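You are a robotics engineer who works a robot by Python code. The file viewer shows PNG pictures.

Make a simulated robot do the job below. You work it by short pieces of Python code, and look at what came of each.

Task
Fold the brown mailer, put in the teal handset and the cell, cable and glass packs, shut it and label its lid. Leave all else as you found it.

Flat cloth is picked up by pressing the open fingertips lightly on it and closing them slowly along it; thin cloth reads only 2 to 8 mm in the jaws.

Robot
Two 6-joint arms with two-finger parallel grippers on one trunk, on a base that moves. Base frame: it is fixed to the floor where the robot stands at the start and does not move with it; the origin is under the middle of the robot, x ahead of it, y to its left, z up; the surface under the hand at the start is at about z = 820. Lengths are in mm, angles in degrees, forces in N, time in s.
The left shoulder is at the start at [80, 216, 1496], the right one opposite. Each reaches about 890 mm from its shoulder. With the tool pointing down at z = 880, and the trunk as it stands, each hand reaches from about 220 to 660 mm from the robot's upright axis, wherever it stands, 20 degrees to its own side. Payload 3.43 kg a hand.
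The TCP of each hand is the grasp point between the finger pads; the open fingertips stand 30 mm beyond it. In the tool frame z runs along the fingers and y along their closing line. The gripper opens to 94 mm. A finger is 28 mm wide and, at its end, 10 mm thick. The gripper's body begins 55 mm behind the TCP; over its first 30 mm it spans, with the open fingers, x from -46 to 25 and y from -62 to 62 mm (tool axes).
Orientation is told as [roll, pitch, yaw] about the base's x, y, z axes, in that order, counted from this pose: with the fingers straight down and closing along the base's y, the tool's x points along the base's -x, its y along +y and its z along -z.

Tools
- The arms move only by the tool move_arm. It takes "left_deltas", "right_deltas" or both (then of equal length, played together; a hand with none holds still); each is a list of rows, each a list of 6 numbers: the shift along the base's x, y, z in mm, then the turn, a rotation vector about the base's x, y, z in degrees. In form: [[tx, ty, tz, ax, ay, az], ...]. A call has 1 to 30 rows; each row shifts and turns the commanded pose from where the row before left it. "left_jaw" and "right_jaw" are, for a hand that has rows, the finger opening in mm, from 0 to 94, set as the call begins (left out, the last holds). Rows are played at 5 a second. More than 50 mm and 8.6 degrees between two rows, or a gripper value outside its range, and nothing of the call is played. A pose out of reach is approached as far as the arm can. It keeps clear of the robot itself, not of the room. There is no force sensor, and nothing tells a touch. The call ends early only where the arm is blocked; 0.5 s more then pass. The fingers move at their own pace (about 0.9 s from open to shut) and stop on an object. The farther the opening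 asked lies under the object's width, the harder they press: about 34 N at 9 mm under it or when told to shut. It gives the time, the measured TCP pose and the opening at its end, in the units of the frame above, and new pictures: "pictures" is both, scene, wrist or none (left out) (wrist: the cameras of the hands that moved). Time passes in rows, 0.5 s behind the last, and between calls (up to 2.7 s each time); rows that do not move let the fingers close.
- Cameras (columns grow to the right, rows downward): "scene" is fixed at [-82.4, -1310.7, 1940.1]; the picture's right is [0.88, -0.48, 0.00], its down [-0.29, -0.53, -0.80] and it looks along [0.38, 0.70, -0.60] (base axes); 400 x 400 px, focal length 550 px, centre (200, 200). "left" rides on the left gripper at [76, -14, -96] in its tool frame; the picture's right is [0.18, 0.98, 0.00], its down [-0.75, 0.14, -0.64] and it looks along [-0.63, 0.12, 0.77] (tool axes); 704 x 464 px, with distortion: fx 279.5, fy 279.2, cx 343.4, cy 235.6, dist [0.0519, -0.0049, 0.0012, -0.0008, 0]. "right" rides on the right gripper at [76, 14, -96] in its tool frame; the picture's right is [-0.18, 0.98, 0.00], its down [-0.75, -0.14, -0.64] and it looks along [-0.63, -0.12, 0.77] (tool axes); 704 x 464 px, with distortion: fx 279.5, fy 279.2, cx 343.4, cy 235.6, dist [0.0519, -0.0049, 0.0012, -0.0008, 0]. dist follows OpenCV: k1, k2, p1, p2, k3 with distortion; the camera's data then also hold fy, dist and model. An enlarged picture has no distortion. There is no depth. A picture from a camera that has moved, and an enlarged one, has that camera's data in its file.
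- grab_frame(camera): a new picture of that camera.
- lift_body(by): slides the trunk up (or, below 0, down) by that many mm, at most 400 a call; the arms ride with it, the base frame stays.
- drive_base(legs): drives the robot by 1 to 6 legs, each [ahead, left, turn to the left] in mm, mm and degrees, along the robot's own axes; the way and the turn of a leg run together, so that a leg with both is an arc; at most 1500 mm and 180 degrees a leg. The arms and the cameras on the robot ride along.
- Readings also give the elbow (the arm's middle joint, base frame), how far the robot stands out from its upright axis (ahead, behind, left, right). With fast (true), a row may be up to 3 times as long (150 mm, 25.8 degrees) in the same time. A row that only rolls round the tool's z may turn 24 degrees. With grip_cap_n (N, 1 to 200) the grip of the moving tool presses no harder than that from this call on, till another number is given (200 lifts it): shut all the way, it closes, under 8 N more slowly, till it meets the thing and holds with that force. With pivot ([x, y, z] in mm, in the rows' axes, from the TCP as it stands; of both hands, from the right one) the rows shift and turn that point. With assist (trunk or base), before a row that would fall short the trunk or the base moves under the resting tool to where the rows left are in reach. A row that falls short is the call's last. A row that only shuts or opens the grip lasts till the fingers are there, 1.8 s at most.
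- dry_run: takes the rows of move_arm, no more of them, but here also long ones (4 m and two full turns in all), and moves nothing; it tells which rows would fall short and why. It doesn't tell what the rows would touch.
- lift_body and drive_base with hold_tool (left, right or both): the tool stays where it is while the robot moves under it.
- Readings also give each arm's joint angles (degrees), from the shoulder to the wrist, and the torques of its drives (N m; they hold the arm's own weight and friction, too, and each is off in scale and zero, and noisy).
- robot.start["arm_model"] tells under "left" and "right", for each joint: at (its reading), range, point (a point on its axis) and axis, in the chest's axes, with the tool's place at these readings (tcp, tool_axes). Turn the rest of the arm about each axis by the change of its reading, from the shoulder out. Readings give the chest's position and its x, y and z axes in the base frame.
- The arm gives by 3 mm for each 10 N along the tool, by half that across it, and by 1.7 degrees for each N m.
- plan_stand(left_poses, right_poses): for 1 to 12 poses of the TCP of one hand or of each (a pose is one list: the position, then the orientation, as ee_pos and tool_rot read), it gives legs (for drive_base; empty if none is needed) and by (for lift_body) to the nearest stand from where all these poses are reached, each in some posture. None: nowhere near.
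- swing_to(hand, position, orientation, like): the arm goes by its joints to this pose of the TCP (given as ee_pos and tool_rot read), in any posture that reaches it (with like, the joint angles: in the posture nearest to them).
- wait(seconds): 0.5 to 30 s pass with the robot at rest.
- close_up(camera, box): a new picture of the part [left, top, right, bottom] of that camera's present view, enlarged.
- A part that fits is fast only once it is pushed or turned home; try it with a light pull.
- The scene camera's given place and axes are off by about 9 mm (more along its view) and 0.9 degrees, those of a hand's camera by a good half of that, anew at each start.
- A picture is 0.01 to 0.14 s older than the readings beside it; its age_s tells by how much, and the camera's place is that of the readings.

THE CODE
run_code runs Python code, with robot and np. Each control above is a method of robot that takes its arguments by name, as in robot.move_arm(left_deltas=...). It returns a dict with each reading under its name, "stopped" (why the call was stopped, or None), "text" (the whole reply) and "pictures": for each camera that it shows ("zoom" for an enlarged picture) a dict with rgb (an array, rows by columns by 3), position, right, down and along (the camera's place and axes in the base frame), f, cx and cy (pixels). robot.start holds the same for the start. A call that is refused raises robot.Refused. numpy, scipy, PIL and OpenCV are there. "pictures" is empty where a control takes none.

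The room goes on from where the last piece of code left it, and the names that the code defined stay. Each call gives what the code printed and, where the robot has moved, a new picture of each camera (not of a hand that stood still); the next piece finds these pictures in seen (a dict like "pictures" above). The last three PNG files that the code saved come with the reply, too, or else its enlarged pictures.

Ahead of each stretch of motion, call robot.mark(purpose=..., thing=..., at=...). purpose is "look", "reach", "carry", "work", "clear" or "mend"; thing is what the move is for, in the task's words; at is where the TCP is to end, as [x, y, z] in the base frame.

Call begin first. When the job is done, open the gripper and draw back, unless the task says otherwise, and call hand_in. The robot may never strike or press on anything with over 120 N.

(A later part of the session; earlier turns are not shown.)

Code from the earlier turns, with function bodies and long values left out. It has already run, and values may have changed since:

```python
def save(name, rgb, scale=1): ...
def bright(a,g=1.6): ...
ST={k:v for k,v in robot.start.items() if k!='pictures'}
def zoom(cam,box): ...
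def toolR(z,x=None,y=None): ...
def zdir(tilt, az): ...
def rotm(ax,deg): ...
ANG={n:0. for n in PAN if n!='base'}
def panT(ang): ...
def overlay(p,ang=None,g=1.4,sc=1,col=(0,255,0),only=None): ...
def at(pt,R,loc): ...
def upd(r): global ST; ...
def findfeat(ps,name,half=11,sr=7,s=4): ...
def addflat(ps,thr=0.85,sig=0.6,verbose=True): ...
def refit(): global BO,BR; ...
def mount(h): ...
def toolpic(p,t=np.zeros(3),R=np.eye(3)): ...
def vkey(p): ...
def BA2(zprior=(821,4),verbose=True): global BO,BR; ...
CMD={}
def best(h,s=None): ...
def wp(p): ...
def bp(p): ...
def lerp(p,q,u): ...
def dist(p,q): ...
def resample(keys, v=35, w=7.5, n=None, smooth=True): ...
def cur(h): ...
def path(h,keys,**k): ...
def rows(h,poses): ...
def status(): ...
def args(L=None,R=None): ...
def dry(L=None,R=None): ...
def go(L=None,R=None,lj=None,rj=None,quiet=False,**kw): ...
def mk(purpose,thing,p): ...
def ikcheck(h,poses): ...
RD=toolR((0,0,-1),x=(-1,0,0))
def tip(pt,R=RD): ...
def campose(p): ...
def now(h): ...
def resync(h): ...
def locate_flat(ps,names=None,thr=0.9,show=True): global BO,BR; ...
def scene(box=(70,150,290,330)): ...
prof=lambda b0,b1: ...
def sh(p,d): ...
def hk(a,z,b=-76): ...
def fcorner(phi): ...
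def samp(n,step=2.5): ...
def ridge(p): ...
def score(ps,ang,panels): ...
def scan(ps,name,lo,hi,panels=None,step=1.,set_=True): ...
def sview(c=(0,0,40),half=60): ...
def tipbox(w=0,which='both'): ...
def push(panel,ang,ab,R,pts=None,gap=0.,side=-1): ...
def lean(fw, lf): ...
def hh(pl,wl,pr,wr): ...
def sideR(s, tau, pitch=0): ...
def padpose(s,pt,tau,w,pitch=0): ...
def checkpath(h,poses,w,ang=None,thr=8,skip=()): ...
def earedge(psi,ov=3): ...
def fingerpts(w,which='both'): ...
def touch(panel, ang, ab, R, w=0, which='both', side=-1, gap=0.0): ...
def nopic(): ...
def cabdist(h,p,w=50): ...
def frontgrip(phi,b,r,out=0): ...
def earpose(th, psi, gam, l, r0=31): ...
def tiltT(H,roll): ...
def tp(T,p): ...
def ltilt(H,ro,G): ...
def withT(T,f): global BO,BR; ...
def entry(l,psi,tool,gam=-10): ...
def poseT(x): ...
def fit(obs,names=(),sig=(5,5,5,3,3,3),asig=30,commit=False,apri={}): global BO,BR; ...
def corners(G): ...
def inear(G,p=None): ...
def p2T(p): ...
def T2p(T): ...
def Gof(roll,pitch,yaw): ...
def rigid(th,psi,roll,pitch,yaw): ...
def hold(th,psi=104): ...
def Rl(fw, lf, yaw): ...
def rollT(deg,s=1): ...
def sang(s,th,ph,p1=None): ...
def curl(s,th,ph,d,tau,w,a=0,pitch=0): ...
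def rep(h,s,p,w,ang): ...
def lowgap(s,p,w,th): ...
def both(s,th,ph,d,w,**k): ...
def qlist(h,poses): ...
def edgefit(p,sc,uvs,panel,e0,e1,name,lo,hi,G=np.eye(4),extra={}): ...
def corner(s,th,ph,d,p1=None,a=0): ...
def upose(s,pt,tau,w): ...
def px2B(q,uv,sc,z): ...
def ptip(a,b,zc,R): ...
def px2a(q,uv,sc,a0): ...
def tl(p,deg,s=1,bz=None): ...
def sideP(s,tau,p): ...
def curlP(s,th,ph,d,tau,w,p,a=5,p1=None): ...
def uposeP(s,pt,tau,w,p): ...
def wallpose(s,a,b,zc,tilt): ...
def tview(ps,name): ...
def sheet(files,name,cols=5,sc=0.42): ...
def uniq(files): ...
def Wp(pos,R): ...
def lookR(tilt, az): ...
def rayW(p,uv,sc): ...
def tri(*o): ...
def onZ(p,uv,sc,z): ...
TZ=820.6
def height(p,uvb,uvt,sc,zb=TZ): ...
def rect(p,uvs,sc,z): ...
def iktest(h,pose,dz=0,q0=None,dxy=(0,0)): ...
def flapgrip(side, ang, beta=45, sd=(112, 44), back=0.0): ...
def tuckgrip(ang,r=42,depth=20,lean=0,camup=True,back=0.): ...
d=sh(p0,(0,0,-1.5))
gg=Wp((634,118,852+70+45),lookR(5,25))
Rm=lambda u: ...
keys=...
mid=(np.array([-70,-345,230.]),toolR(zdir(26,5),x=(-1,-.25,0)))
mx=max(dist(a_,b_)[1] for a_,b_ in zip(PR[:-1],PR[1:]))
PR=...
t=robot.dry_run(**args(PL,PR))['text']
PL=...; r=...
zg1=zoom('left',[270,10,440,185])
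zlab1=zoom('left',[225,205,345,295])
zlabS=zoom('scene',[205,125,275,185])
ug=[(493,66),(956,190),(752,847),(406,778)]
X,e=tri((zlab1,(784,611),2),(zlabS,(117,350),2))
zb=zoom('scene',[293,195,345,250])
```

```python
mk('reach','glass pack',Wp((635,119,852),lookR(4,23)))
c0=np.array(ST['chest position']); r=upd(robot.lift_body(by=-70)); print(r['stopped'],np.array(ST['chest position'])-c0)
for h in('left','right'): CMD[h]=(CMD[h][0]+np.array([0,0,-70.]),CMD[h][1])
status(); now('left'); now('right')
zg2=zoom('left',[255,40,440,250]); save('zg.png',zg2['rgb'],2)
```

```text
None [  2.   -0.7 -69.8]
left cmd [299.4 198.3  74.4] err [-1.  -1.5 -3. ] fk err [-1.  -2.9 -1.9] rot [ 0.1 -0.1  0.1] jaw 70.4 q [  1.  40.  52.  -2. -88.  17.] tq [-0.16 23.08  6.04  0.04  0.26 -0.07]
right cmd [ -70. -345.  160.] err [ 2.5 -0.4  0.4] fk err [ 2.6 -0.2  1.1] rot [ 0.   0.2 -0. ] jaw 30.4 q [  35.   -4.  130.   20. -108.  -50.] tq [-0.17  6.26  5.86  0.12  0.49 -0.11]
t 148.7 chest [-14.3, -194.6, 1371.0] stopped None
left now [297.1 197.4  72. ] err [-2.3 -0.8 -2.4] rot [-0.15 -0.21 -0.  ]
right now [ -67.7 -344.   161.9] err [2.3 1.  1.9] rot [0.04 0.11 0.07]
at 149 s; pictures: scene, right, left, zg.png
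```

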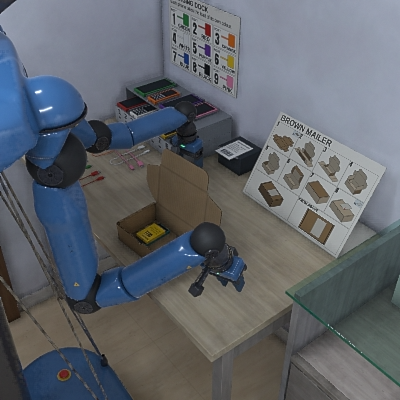

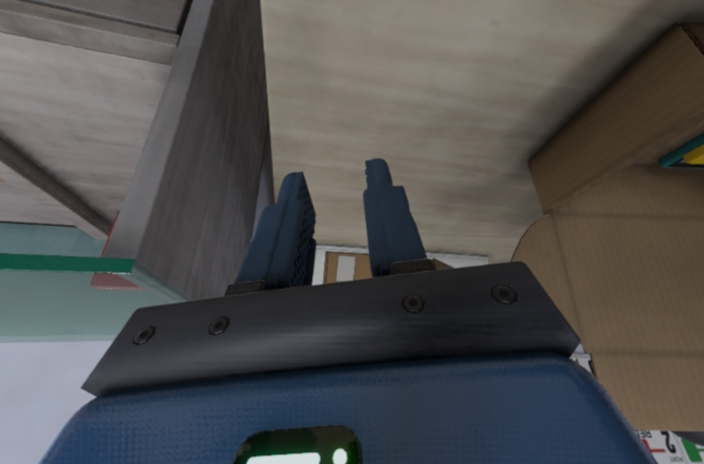

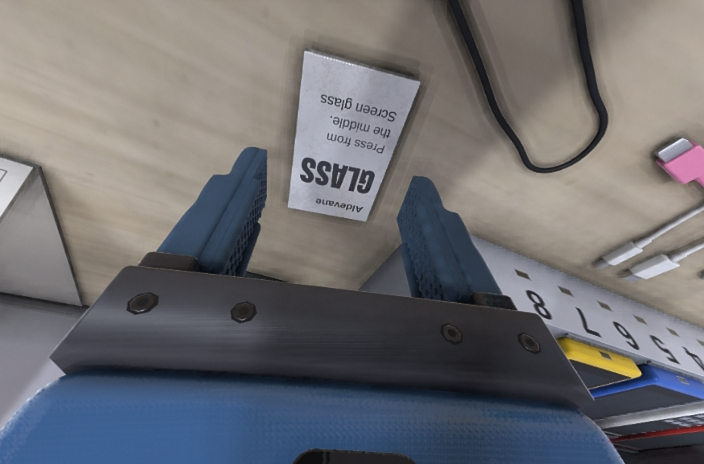

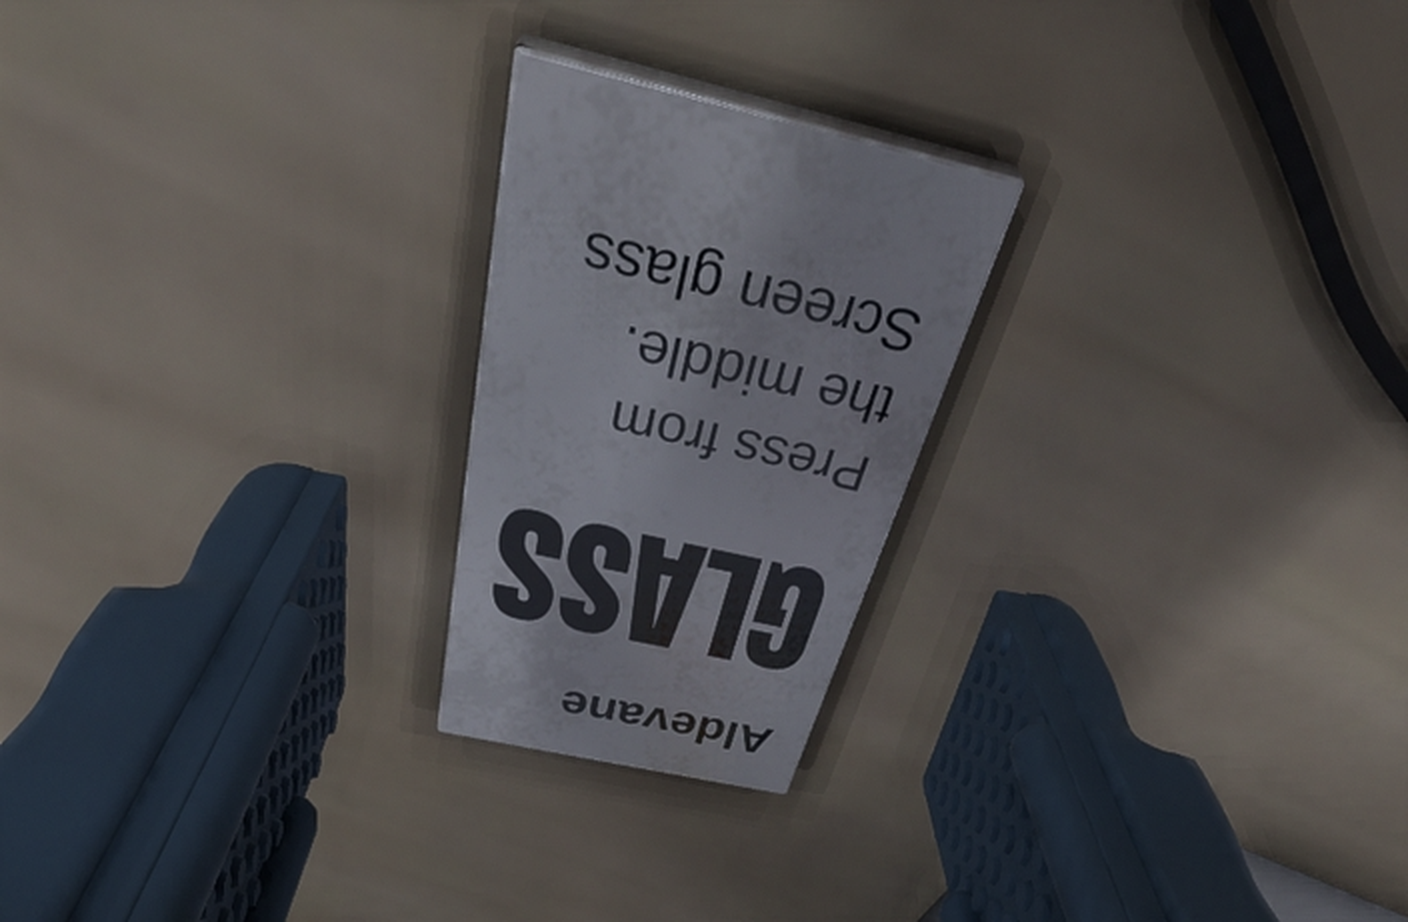

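```python
ug2=[(514,47),(1025,181),(787,794),(438,731)]
for a_,b_ in zip(ug,ug2):
    X,e=tri((zg1,a_,2),(zg2,b_,2)); print(X.round(1),round(e,1))
print(height(zg2,(521,37),(514,47),2),height(zg2,(1019,169),(1025,181),2))
Pg=rect(zg2,ug2,2,TZ+7)
Rg=lookR(3,23.1); c=Pg.mean(0); c[2]=TZ+1.6
g=bp((at(c,Rg,(0,0,30)),Rg)); print(g[0]); gcmd=sh(g,(1.5,1.5,2.2))
p0=cur('left'); P=[lerp(p0,gcmd,.45),lerp(p0,gcmd,.85),gcmd]
ikcheck('left',P); t=robot.dry_run(**args(P,None))['text']; print(t)
if 'fall short' not in t:
    r=go(L=P,lj=74,pictures='wrist'); now('left')
```

```text
[607.   74.1 811.5] 0.8
[579.9 126.4 833.1] 0.7
[672.7 168.4 823.7] 0.7
[698.  113.5 821.5] 0.8
(array([603.3,  74.9, 820.6]), np.float64(5.0), np.float64(0.2)) (array([580. , 129.6, 820.6]), np.float64(4.3), np.float64(0.0))
[[602.8  74.6 827.6]
 [579.8 128.6 827.6]
 [669.5 166.6 827.6]
 [692.7 112.7 827.6]] len [58.7, 97.5, 58.6, 97.6] dir [113.1, 22.9, -66.7, -157.0] c [636.2 120.6 827.6]
[300.71046244 199.99824209  29.51566148]
left 3 rows; least margin (np.float64(30.5), 0, array([  2.,  42.,  46.,  -1., -84.,  16.])) max joint step 7.0 end [  2.  45.  36.  -1. -78.  15.]
every row is in reach
left cmd [302.2 201.5  31.7] err [-3.1 -2.2 -2.2] fk err [-2.5 -3.1 -1.5] rot [-0.2 -0.4  0.2] jaw 74.5 q [  2.  44.  38.  -1. -79.  15.] tq [-0.54 22.61  5.57  0.02  0.22 -0.05]
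right cmd [ -70. -345.  160.] err [ 2.2 -0.4  0.1] fk err [ 2.5 -0.1  0.7] rot [ 0.   0.2 -0.1] jaw 30.4 q [  35.   -4.  130.   20. -108.  -50.] tq [-0.24  6.66  5.95  0.18  0.41 -0.06]
t 149.6 chest [-14.6, -194.5, 1371.0] stopped None
left now [300.3 199.   29.3] err [-1.9 -2.5 -2.4] rot [-0.36 -0.47  0.13]
at 150 s; pictures: scene, left
```

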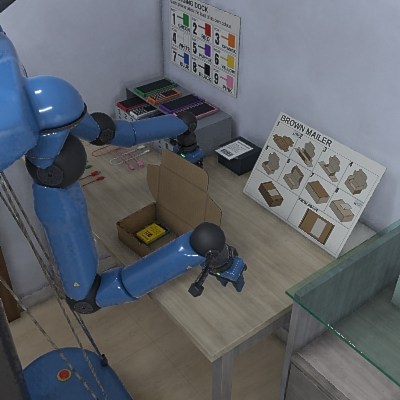

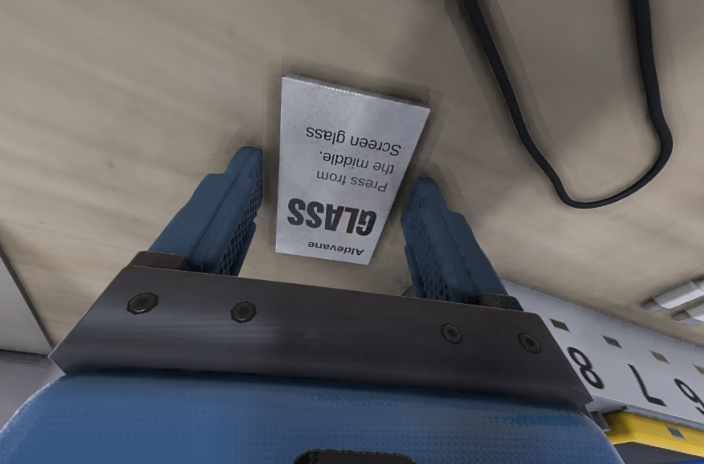

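```python
p0=cur('left'); g=sh(p0,(0,0,-0.4))
r=go(L=[g],lj=52,quiet=True); print('jaw',ST['left_gripper_width']); t_,R_=now('left'); gGlass=bp((t_,R_))
if 54<ST['left_gripper_width']<60:
    mk('carry','glass pack',(np.array([4,-42,44.]),RD))
    c0=np.array(ST['chest position']); r=upd(robot.lift_body(by=120)); print(r['stopped'],np.array(ST['chest position'])-c0)
    for h in('left','right'): CMD[h]=(CMD[h][0]+np.array([0,0,120.]),CMD[h][1])
    status(); now('left'); now('right')
```

```text
jaw 58.4
left now [299.8 200.1  27.4] err [-2.4 -1.4 -3.9] rot [-0.06 -0.06 -0.4 ]
None [ -1.5   0.5 119.3]
left cmd [302.2 201.5 151.3] err [-2.5 -1.8 -2.6] fk err [-2.7 -1.4 -2.9] rot [ 0.1 -0.1 -0.3] jaw 58.4 q [  2.  45.  36.  -1. -78.  15.] tq [-0.11 22.85  6.15  0.05  0.04 -0.09]
right cmd [ -70. -345.  280.] err [ 2.   0.6 -1.2] fk err [ 0.8  1.3 -1.1] rot [ 0.1  0.2 -0.2] jaw 30.4 q [  35.   -4.  130.   20. -108.  -50.] tq [-0.06  7.24  6.47  0.27  0.28 -0.01]
t 153.1 chest [-15.9, -194.0, 1490.3] stopped None
left now [301.  200.2 147.5] err [-1.2 -1.3 -3.9] rot [ 0.04 -0.12 -0.39]
right now [ -68.3 -344.3  279.1] err [ 1.7  0.7 -0.9] rot [0.23 0.19 0.11]
at 153 s; pictures: scene, right, left
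```

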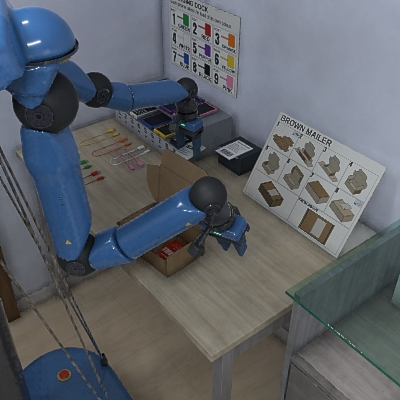

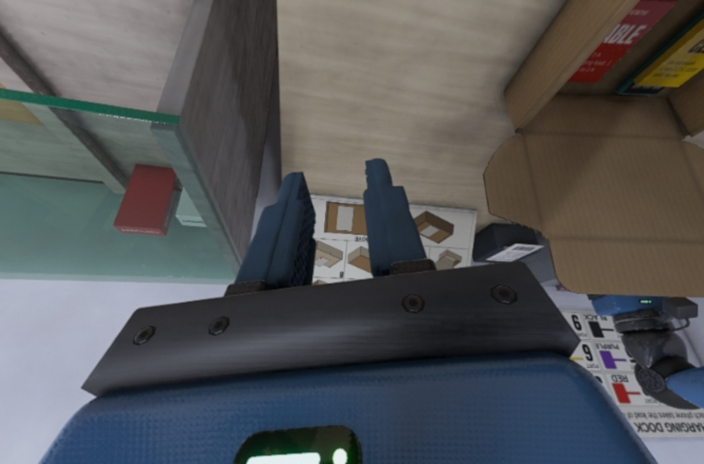

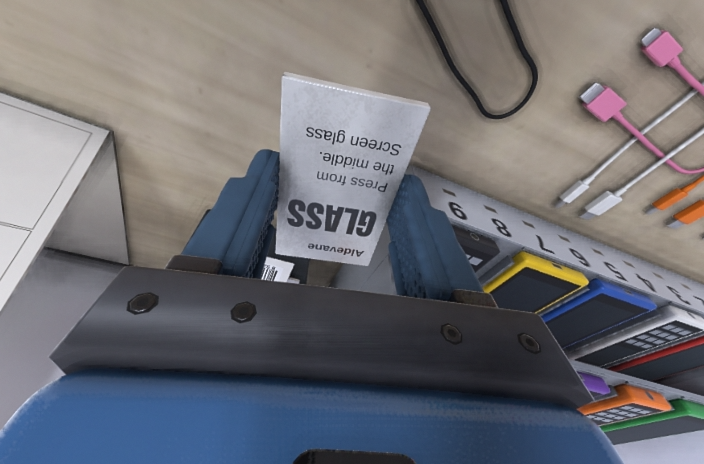

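```python
p0=cur('left'); Rt=Rl(3,0,180)
tgt=tip((5.5,-41,12.5+0.8-1.2),Rt); print(tgt[0])
Rm=lambda u: lerp(p0,tgt,u)[1]
keys=[(np.array([150,258,135.]),Rm(.4)),(np.array([22,245,124.]),Rm(.8)),(np.array([0,130,120.]),Rt),(np.array([2,-12,116.]),Rt),(np.array([4,-39,90.]),Rt),sh(tgt,(0,0,16))]
PL=path('left',keys,v=40,w=8.3)+[sh(tgt,(0,0,5)),tgt]
rp=flapgrip(-1,{},beta=35,sd=(96,42),back=50)
PR=path('right',[(np.array([60,-260,275.]),lerp(cur('right'),rp,.75)[1]),rp],n=len(PL))
ikcheck('left',PL); checkpath('left',PL,58,thr=15); ikcheck('right',PR); checkpath('right',PR,30,thr=15); qlist('right',PR[::4]+[rp,flapgrip(-1,{},beta=35,sd=(96,42))])
print(min(hh(a_,58,b_,30) for a_,b_ in zip(PL,PR)))
dry(PL,PR)
```

```text
[  3.92992131 -41.          42.05888604]
left 18 rows; least margin (np.float64(16.5), 5, array([  5.,   2.,  99.,  -0., -98.,   7.])) max joint step 17.8 end [-38.  13.  69.  -2. -81.  48.]
left near: {'f-/table': (13.4, 17), 'f+/table': (13.4, 17)}
right 18 rows; least margin (np.float64(-5.9), 12, array([  19.,   19.,   98.,   36., -121.,  -78.])) max joint step 4.8 end [   9.   26.   78.   35. -116.  -94.]
right near: {}
[ -60. -339.  280.] [  34.   -2.  129.   22. -109.  -52.] 5.7 0.0
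[ -22. -313.  278.] [  29.    4.  121.   28. -114.  -60.] 0.9 0.0
[  17. -288.  277.] [  24.   11.  111.   33. -118.  -68.] -3.0 0.0
[  56. -262.  275.] [  19.   19.   98.   36. -121.  -78.] -5.9 0.0
[  89. -205.  238.] [  11.   24.   83.   36. -118.  -90.] -2.7 0.0
[  97. -190.  227.] [   9.   26.   78.   35. -116.  -94.] -1.5 0.0
[  93. -162.  187.] [   6.   23.   75.   34. -110.  -95.] 5.0 0.0
98.9
right hand would fall short: row 8, 9, 10, 11, 12, 13 (row 8: joint 5 at its end (1 is at the shoulder); short by 10.0 mm and 5.0 degrees; no clear posture reaches the last pose from here; it does with the base -71.0 mm ahead and -71.0 to the left; it does with the tool turned by [2.0, -12.0, -9.0] degrees about the base axes; with assist the robot looks for a place from which the rows are in reach)
at 153 s; pictures: scene
```

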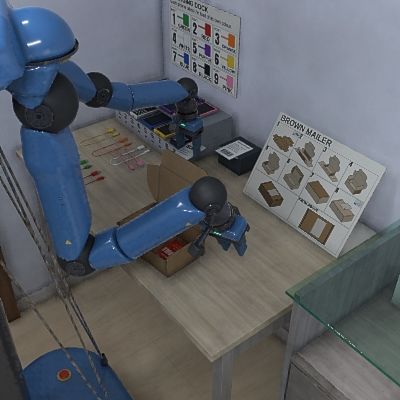

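```python
g0=flapgrip(-1,{},beta=35,sd=(96,42),back=42); R10=flapgrip(-1,{'fR':12},beta=38)[1]
rp=tip(g0[0]+30*g0[1][:,2],R10)
PR=path('right',[(np.array([45,-245,222.]),lerp(cur('right'),rp,.7)[1]),rp],n=len(PL))
ikcheck('right',PR); checkpath('right',PR,30,thr=15); print(min(hh(a_,58,b_,30) for a_,b_ in zip(PL,PR)))
t=robot.dry_run(**args(PL,PR))['text']; print(t)
if 'fall short' not in t:
    mk('carry','glass pack',tgt)
    r=go(L=PL,R=PR,pictures='both'); now('left'); now('right')
```

```text
right 18 rows; least margin (np.float64(4.2), 17, array([  10.,   20.,   84.,   38., -111.,  -83.])) max joint step 3.4 end [  10.   20.   84.   38. -111.  -83.]
right near: {}
92.4
every row is in reach
left cmd [  3.9 -41.   42.1] err [-2.5 -1.8  1. ] fk err [-2.  -1.8  3.7] rot [-0.  -0.1 -0. ] jaw 58.4 q [-39.  13.  70.  -2. -81.  48.] tq [-0.93 10.22  3.22  0.29  0.78 -0.02]
right cmd [  92.4 -186.5  220.3] err [2.1 2.5 1.2] fk err [1.9 1.5 3.6] rot [-0.2 -0.3  0.3] jaw 30.4 q [  10.   21.   84.   38. -111.  -83.] tq [-0.29 14.64  6.02  0.54 -0.06 -0.03]
t 157.9 chest [-16.7, -193.2, 1492.3] stopped None
left now [  1.9 -43.8  43.9] err [-2.1 -2.8  1.8] rot [ 0.03 -0.06 -0.15]
right now [  93.1 -185.3  222.5] err [0.7 1.2 2.2] rot [-0.13 -0.28  0.38]
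at 158 s; pictures: scene, right, left
```

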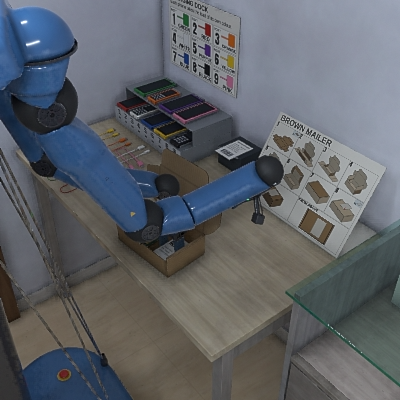

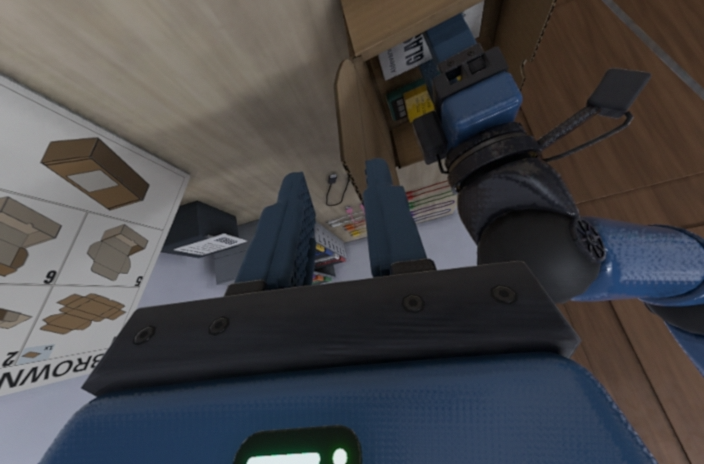

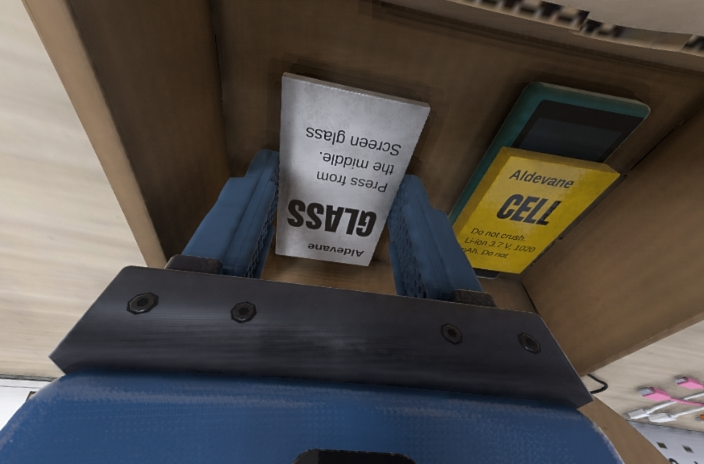

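```python
zr=zoom('right',[280,0,440,260]); save('zr.png',overlay(zr,sc=2,only=['fR','lid','tuck','oR','K','fL']))
zs=zoom('scene',[110,145,230,285]); save('zs.png',overlay(zs,sc=2.5,only=['F','oR','lid','tuck','fR','fL','K']))
```

```text
at 158 s; pictures: zr.png, zs.png
```

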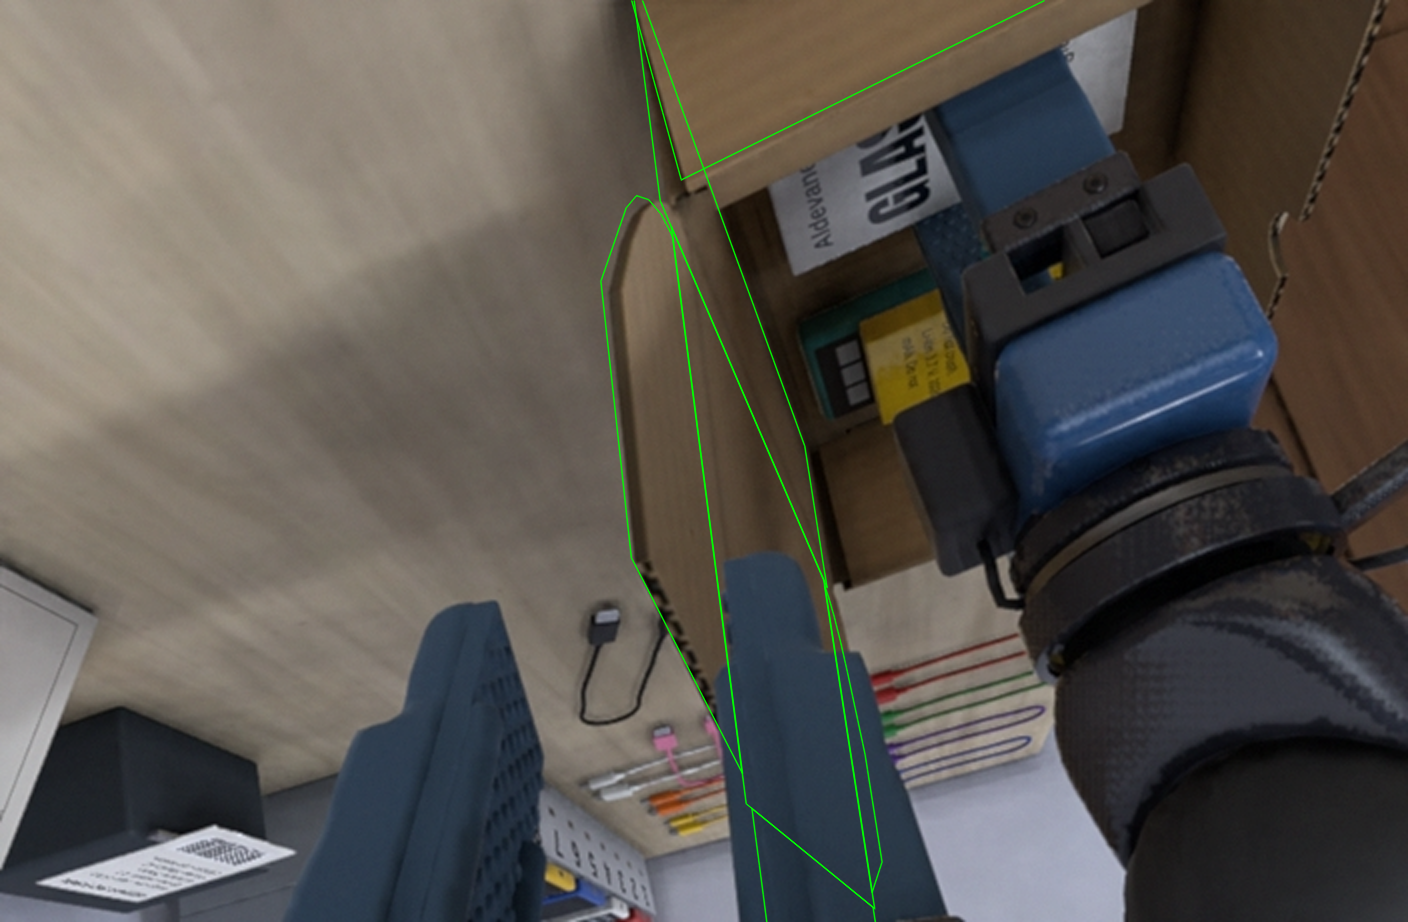

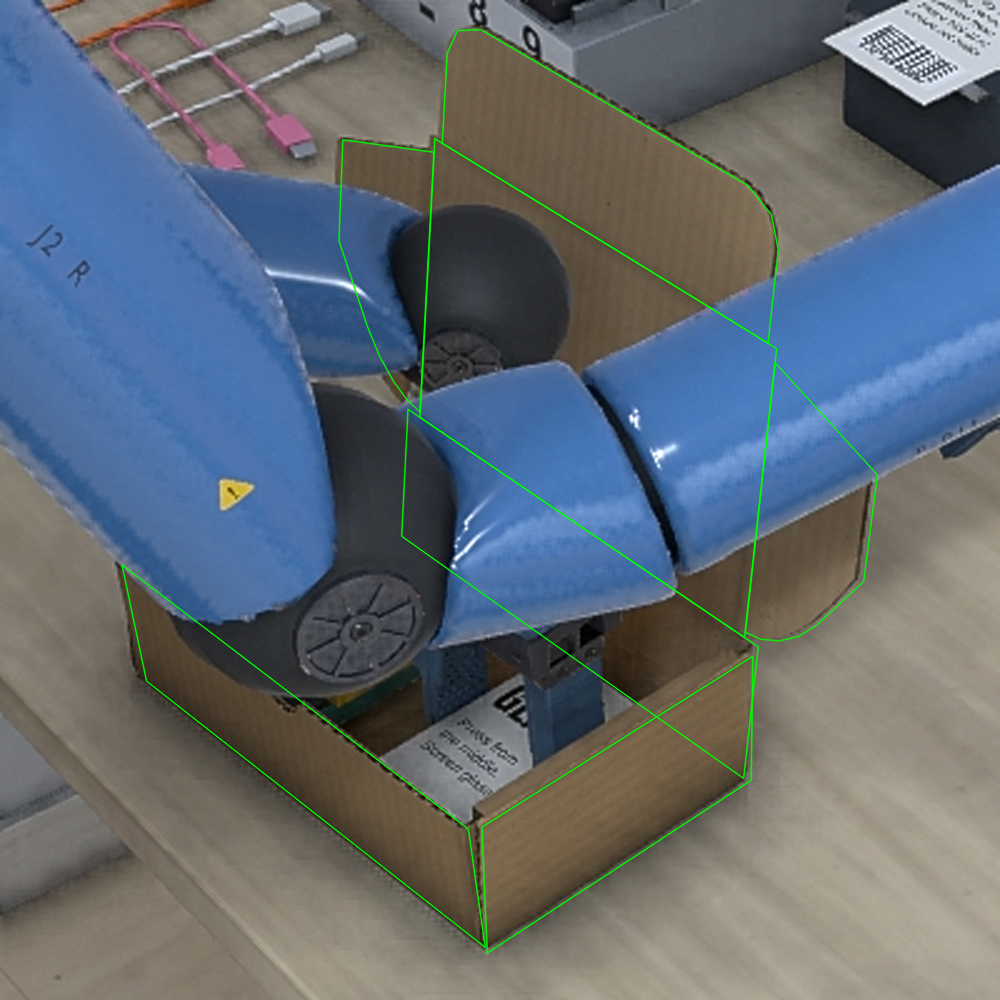

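```python
obs=[(zr,2,(615,288),'fR',(201.5,-161.3)),(zr,2,(641,561),'fR',(252,-161.3)),
(zs,2.5,(118,563),'F',(-139.7,110.3)),(zs,2.5,(137,673),'F',(-71.5,110.3)),(zs,2.5,(470,823),'F',(-139.7,-110.3)),(zs,2.5,(484,945),'F',(-71.5,-110.3)),
(zs,2.5,(432,137),'lid',(279.5,102.3)),(zs,2.5,(339,139),'fL',(252,161.3)),(zs,2.5,(859,577),'fR',(201.5,-161.3))]
fit(obs,['F','K','lid'],sig=(4,4,.5,.2,.2,2),apri={'F':2,'K':2,'lid':2},commit=True)
p0=cur('left'); print(p0[0])
tg=tuckgrip({},r=40,depth=20,lean=15,back=45); print(tg)
Rm=lambda u: lerp(p0,tg,u)[1]
keys=[sh(p0,(0,1,38)),(np.array([-6,-15,125.]),Rm(.05)),(np.array([0,70,190.]),Rm(.4)),(np.array([35,160,245.]),Rm(.8)),tg]
PL=[p0,p0]+path('left',keys,v=40,w=8.3)
ikcheck('left',PL); checkpath('left',PL,68,thr=25); qlist('left',PL[::2]); print(dist(p0,tg))
```

```text
pose [-0.4  1.7  0.3 -0.   0.   0.1] {'F': 85.9, 'K': 84.3, 'lid': -0.9} res [1.2 0.5 1.1 3.5 1.5 1.1 0.9 0.7 0.9]
[  4.28289937 -42.75589631  42.05888604]
(array([101.15081488, 149.94443697, 264.7559369 ]), array([[ 0.11102454, -0.99337231, -0.02974894],
       [-0.25881905,  0.        , -0.96592583],
       [ 0.95952397,  0.11494106, -0.25710367]]))
left 18 rows; least margin (np.float64(-0.4), 13, array([  14.,    4.,  100.,   59., -115.,   80.])) max joint step 9.7 end [  20.    9.   88.   76. -103.  100.]
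left near: {'f-/table': (13.4, 0), 'f-/eFR': (18.7, 0), 'f-/eKR': (18.5, 0), 'f-/oR': (20.5, 0), 'f-/sR': (14.1, 0), 'f-/iR': (14.1, 0), 'f+/table': (13.4, 0), 'body/tuck': (18.6, 8), 'f-/tuck': (19.7, 15)}
[  4. -43.  42.] [-38.  14.  69.  -2. -80.  48.] 34.8 0.0
[  3. -38.  80.] [-38.  12.  78.  -2. -88.  47.] 27.1 0.0
[ -5.  -4. 134.] [-31.   7.  94.   6. -99.  49.] 15.6 0.0
[ -3.  30. 159.] [ -21.    5.  100.   18. -105.   54.] 10.0 0.0
[ -0.  64. 185.] [ -10.    3.  103.   31. -110.   60.] 5.2 0.0
[ 10.  96. 206.] [   0.    3.  103.   43. -113.   67.] 2.0 0.0
[ 22. 127. 225.] [  10.    3.  101.   54. -115.   75.] 0.1 0.0
[ 37. 155. 243.] [  18.    4.   98.   64. -115.   85.] 0.0 0.0
[ 78. 153. 258.] [  19.    7.   91.   72. -108.   95.] 7.0 0.0
(np.float64(310.0173994527834), np.float64(116.98663739938468))
at 158 s; pictures: none, as the robot has not moved
```

```python
Z=lambda d: rotm((0,0,1),d)
keys=[sh(p0,(0,1,38)),(np.array([-6,-15,122.]),Rm(.05)),(np.array([-2,70,175.]),Z(8)@Rm(.4)),(np.array([35,165,232.]),Z(9)@Rm(.8)),tg]
PL=[p0,p0]+path('left',keys,v=40,w=8.3)
ikcheck('left',PL); checkpath('left',PL,68,thr=25)
gR=flapgrip(-1,{},beta=35,sd=(96,42)); gRc=sh(gR,(-1.5,-1.5,-1))
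pr0=cur('right'); n=len(PL)
PR=[pr0]*(n-6)+path('right',[sh(flapgrip(-1,{'fR':3},beta=35,sd=(96,42),back=22),(1,-1.5,-1)),gRc],n=6)
ikcheck('right',PR); checkpath('right',PR,30,thr=15)
t=robot.dry_run(**args(PL,PR))['text']; print(t)
if 'fall short' not in t:
    mk('reach','lid flaps of the brown mailer',tg)
    r=go(L=PL,R=PR,lj=68,pictures='both'); now('left'); now('right')
    zl=zoom('left',[240,20,450,290]); save('zl.png',overlay(zl,sc=2,only=['fL','lid','tuck']))
    zr=zoom('right',[260,40,440,280]); save('zr.png',overlay(zr,sc=2,only=['fR','lid','tuck']))
```

```text
left 18 rows; least margin (np.float64(6.3), 14, array([  18.,   -1.,  102.,   60., -109.,   83.])) max joint step 9.8 end [  20.    9.   88.   76. -103.  100.]
left near: {'f-/table': (13.4, 0), 'f-/eFR': (18.7, 0), 'f-/eKR': (18.5, 0), 'f-/oR': (20.5, 0), 'f-/sR': (14.1, 0), 'f-/iR': (14.1, 0), 'f+/table': (13.4, 0), 'body/tuck': (23.6, 8), 'f-/fL': (21.7, 14), 'f-/tuck': (24.4, 16)}
right 18 rows; least margin (np.float64(3.3), 15, array([   8.,   22.,   78.,   35., -112.,  -92.])) max joint step 2.0 end [   6.   23.   74.   34. -110.  -95.]
right near: {'f-/fR': (12.2, 15)}
every row is in reach
left cmd [101.2 149.9 264.8] err [-3.2 -4.5 -1.1] fk err [-3.7 -4.5 -1.3] rot [-0.   0.1 -0. ] jaw 68.2 q [  19.    8.   89.   76. -103.  101.] tq [ 0.22 12.15  6.09  1.12  0.27 -0.1 ]
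right cmd [  90.6 -163.   185.6] err [ 2.2 -2.  -1.4] fk err [ 1.7 -1.2  0.4] rot [-0.3 -0.  -0.1] jaw 30.4 q [   6.   23.   75.   34. -110.  -95.] tq [-0.06 15.18  6.3   0.53 -0.17 -0.08]
t 162.8 chest [-15.7, -194.1, 1491.3] stopped None
left now [ 98.2 145.9 263. ] err [-2.9 -4.  -1.8] rot [ 0.06  0.12 -0.08]
right now [  93.6 -164.1  186.4] err [ 3.  -1.1  0.8] rot [-0.28 -0.09 -0.13]
at 163 s; pictures: scene, right, left, zl.png, zr.png
```

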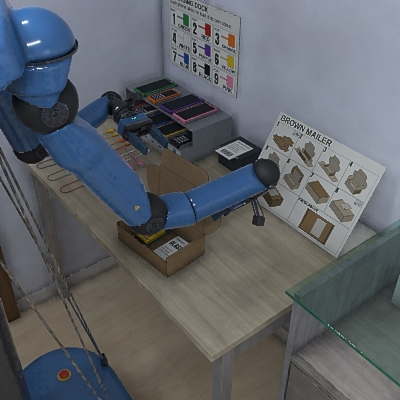

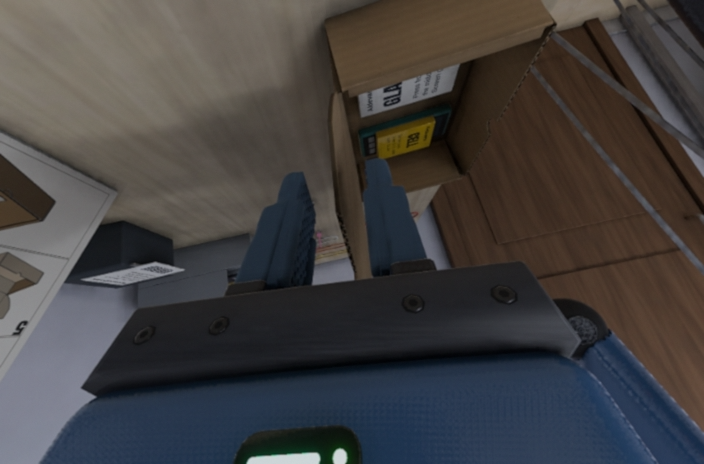

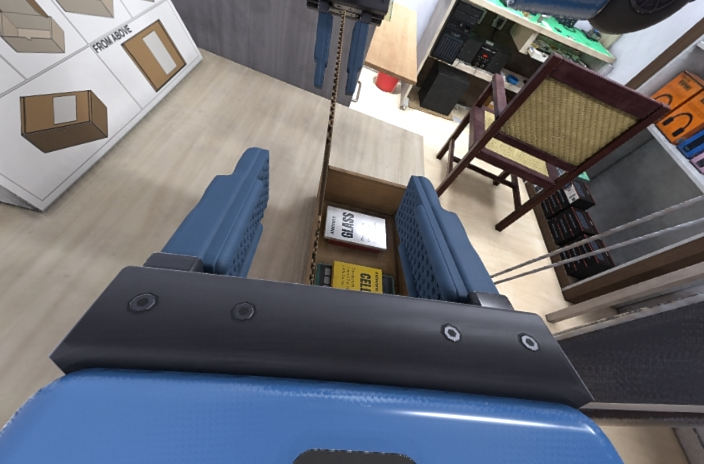

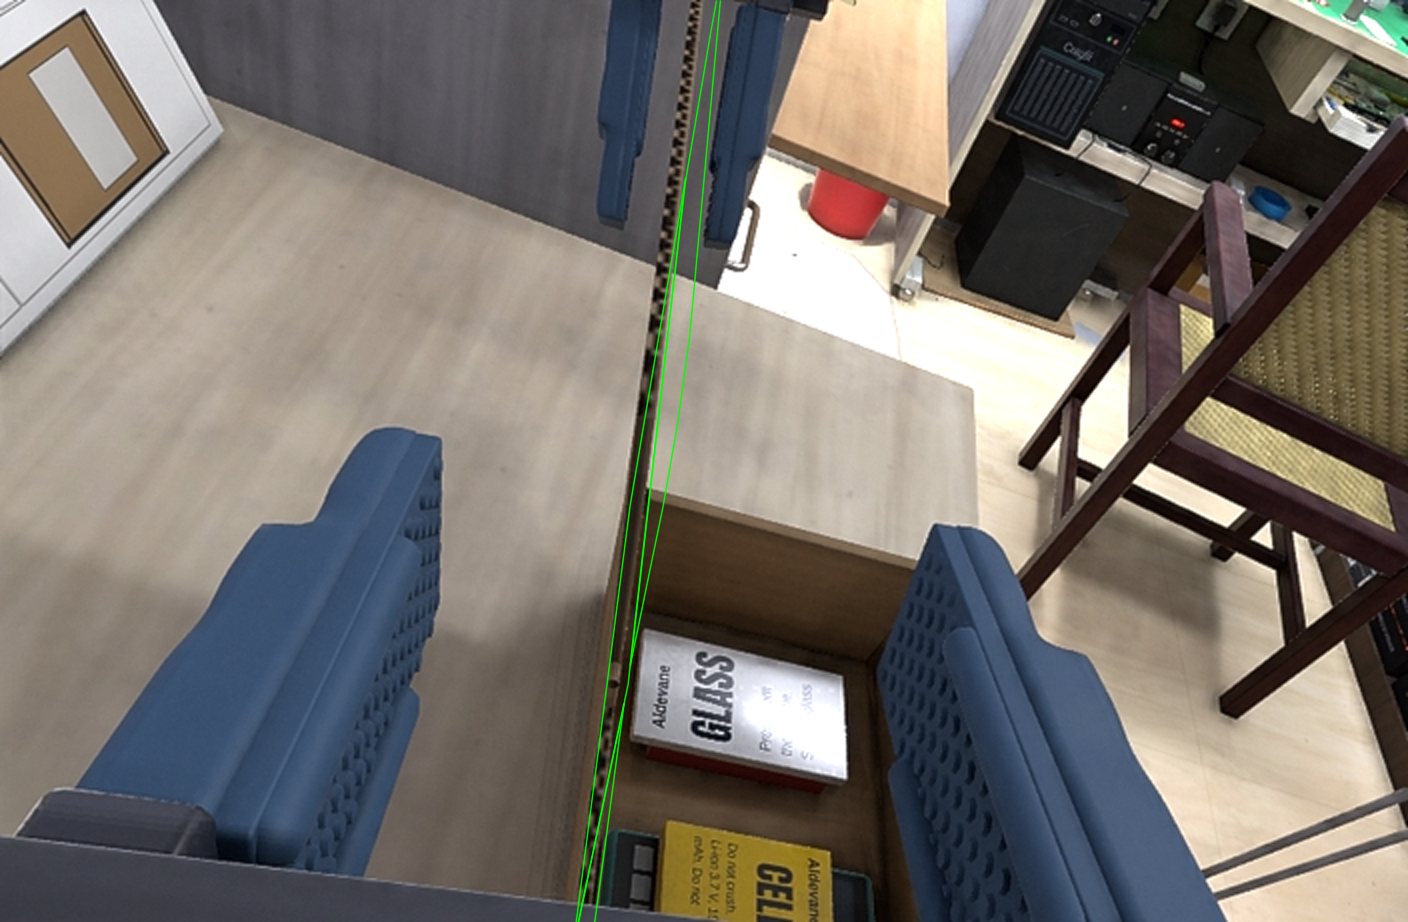

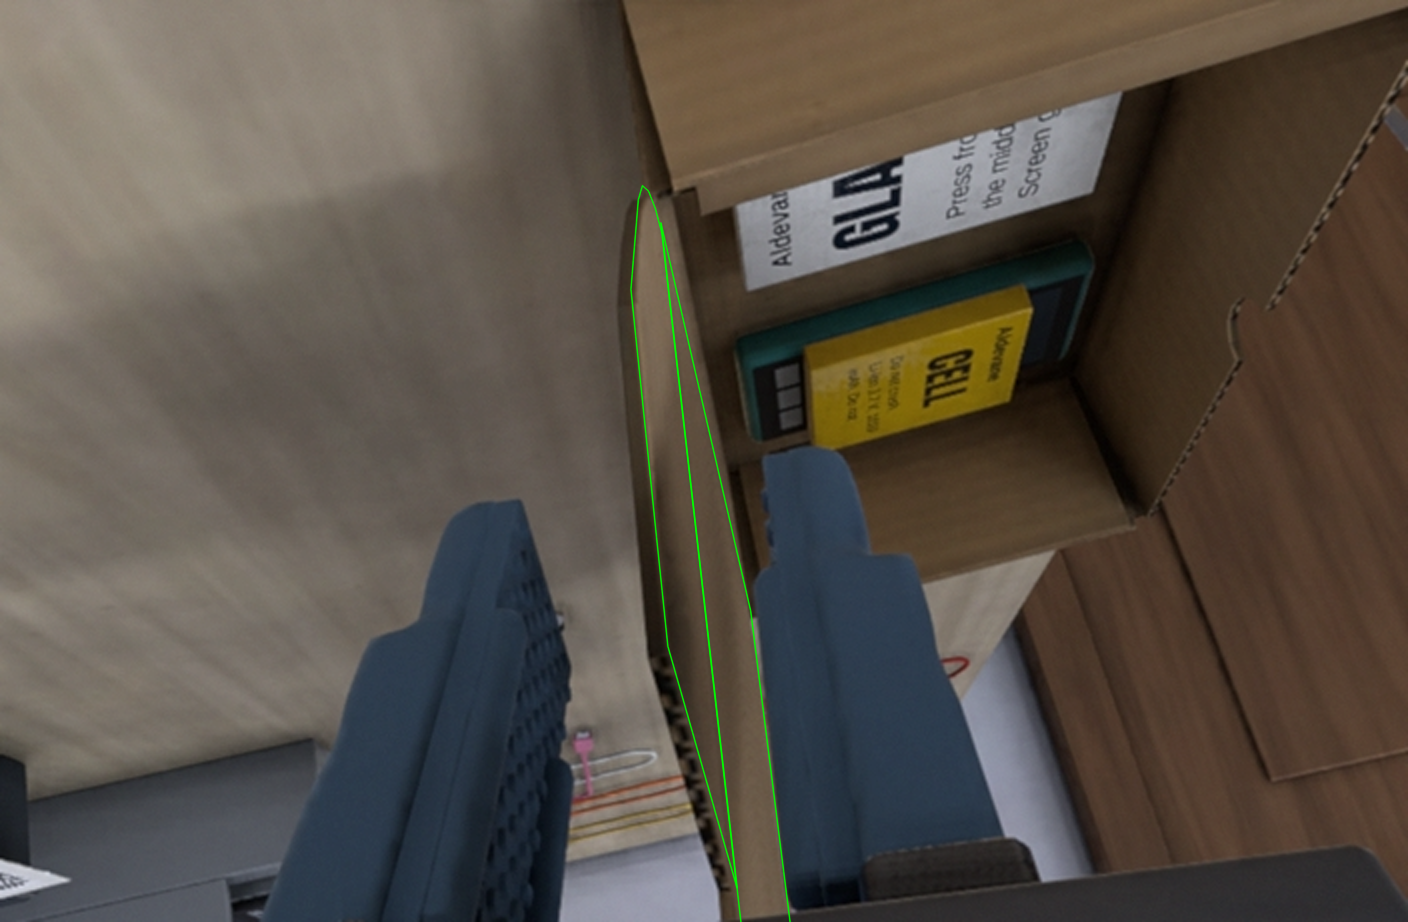

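```python
gT=tuckgrip({},r=40,depth=20,lean=15); offL=np.array([4.,3.5,1.3])
gTc=sh(gT,offL); p0=cur('left')
PL=[lerp(p0,gTc,.5),lerp(p0,gTc,.87),gTc]
mk('reach','front tuck of the lid',gT)
r=go(L=PL,lj=26,pictures='wrist'); now('left')
zl=zoom('left',[270,80,420,290]); save('zl.png',overlay(zl,sc=2,only=['fL','lid','tuck']))
```

```text
left cmd [103.8 110.  254.5] err [-1.5 -3.2 -3.9] fk err [-2.8 -3.4 -3.9] rot [0.3 0.1 0.2] jaw 26.3 q [ 14.   8.  87.  75. -97. 100.] tq [-0.14 12.08  6.41  1.24  0.2  -0.11]
right cmd [  90.6 -163.   185.6] err [ 3.2 -1.1 -0.7] fk err [ 3.3 -0.8 -0.3] rot [-0.4  0.1 -0.3] jaw 30.4 q [   6.   23.   74.   34. -110.  -95.] tq [ 0.27 15.18  5.89  0.49 -0.19 -0.03]
t 164.0 chest [-14.9, -193.2, 1490.7] stopped None
left now [100.8 106.6 249.4] err [-3.1 -3.4 -5.1] rot [ 0.29 -0.16  0.01]
at 164 s; pictures: scene, left, zl.png
```

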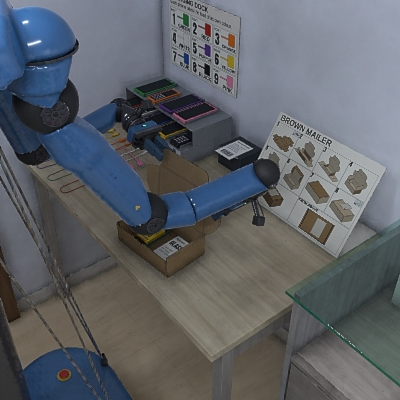

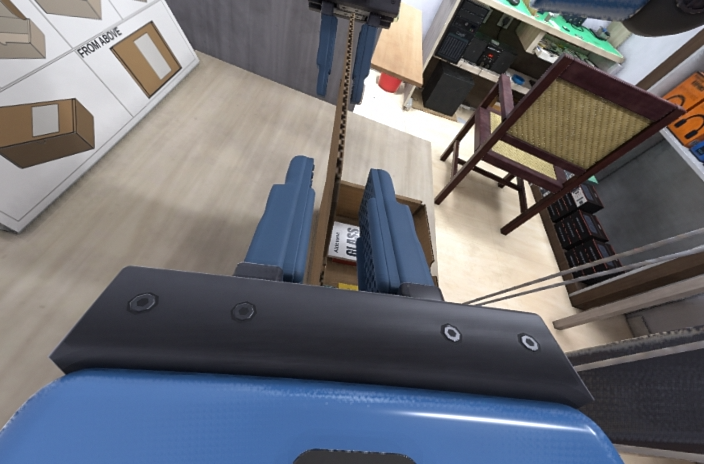

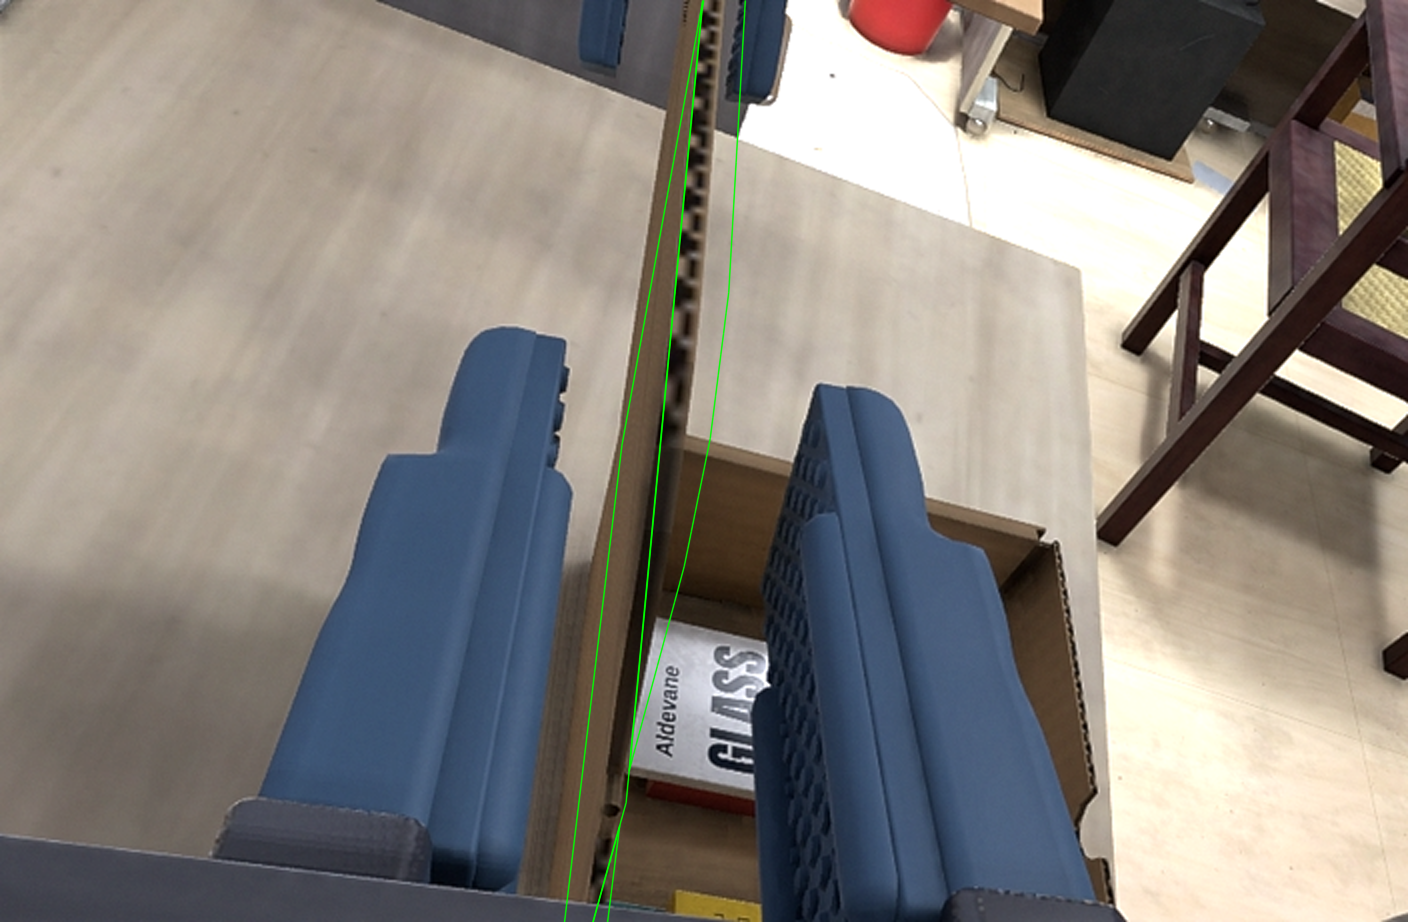

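```python
ANG['lid']=-1.7
p0=cur('left'); g=sh(p0,(1.3,0,3))
mk('work','front tuck of the lid',tuckgrip({'tuck':120},r=40,depth=20,lean=15))
r=go(L=[g],R=[cur('right')],lj=0,rj=0); tl,Rl_=now('left'); now('right')
eL=np.array([-2.7,-3.3,-4.0])
def foldrows(p,e,panel,base,a0,angs):
    T0=np.linalg.inv(panT({**ANG,**base,**a0})[panel])
    return [sh(tp(panT({**ANG,**base,**a})[panel]@T0,sh(p,e)),-e) for a in angs]
A=[{'tuck':t} for t in np.arange(7.5,120.1,7.5)]
PL=foldrows(g,eL,'tuck',{},{},A)
ikcheck('left',PL); checkpath('left',[sh(p,eL) for p in PL],2,ang=A,thr=14,skip=('tuck',)); dry(PL)
```

```text
left cmd [105.1 110.  257.5] err [-2.6 -2.  -2.8] fk err [-1.8 -2.7 -2.4] rot [0.3 0.1 0.1] jaw 2.0 q [ 14.   8.  88.  75. -98. 101.] tq [ 0.04 13.23  5.79  1.24  0.34 -0.1 ]
right cmd [  90.6 -163.   185.6] err [ 3.1 -1.1 -0.9] fk err [ 3.4 -2.3 -1.2] rot [-0.3 -0.   0.3] jaw 1.9 q [   6.   23.   74.   34. -110.  -95.] tq [-0.15 15.8   6.17  0.52 -0.12 -0.11]
t 164.9 chest [-14.3, -194.0, 1490.6] stopped None
left now [102.2 109.2 254.8] err [-2.9 -0.7 -2.7] rot [ 0.27 -0.06  0.02]
right now [  92.5 -164.6  184.6] err [ 1.9 -1.6 -1.1] rot [-0.44  0.03  0.45]
left 16 rows; least margin (np.float64(18.7), 0, array([ 14.,   6.,  90.,  76., -96.,  94.])) max joint step 10.0 end [ 16.  -4.  76.  98. -85. -42.]
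left near: {'body/fL': (7.4, 15)}
every row is in reach
at 165 s; pictures: scene, right, left
```

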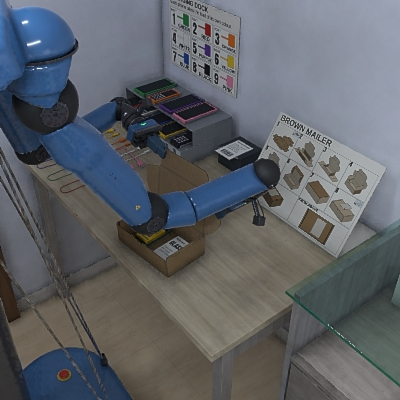

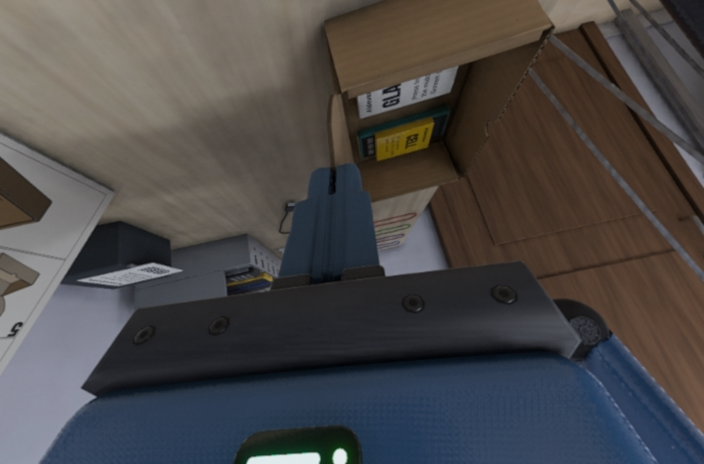

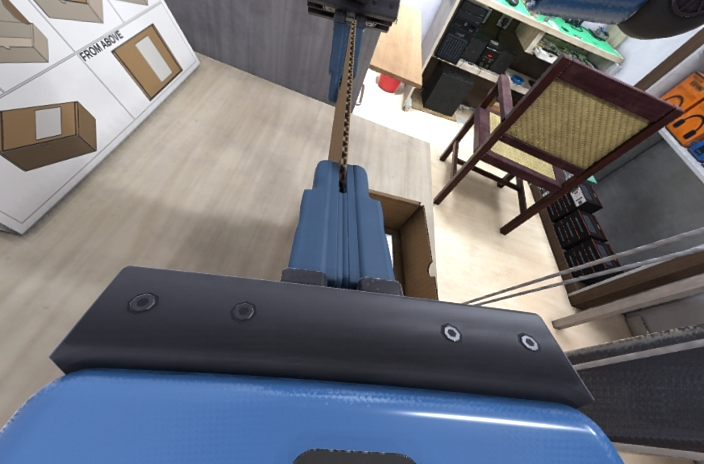

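```python
eL=np.array([-2.3,-1.8,-2.6])
PL=foldrows(g,eL,'tuck',{},{},A); gTuck=g
r=go(L=PL,pictures='both'); now('left'); now('right')
zs=zoom('scene',[110,125,230,285]); save('zs.png',overlay(zs,ang={**ANG,'tuck':120},sc=2.5,only=['F','oR','lid','tuck','fR','fL','K']))
pl=r['pictures']['left']; save('l.png',overlay(pl,ang={**ANG,'tuck':120},sc=1.8,only=['lid','tuck','fR','fL','K','oR']))
```

```text
left cmd [ 52.5 110.  189.1] err [-2.1 -2.6 -3.3] fk err [-2.6 -2.4 -3.4] rot [0.  0.3 0.1] jaw 1.9 q [ 15.  -4.  75.  98. -84. -42.] tq [-0.17  8.05  5.97  1.4  -0.44 -0.21]
right cmd [  90.6 -163.   185.6] err [ 3.3 -1.3 -0.8] fk err [ 2.8 -1.3 -1.7] rot [-0.3 -0.3  0.4] jaw 1.9 q [   6.   23.   74.   34. -110.  -95.] tq [-0.08 14.23  5.12  0.61 -0.35 -0.03]
t 168.5 chest [-15.1, -193.7, 1489.9] stopped None
left now [ 50.2 109.4 185.3] err [-2.3 -0.6 -3.8] rot [0.07 0.22 0.14]
right now [  93.3 -165.1  184.7] err [ 2.7 -2.1 -0.9] rot [-0.34 -0.4   0.44]
at 168 s; pictures: scene, left, zs.png, l.png
```

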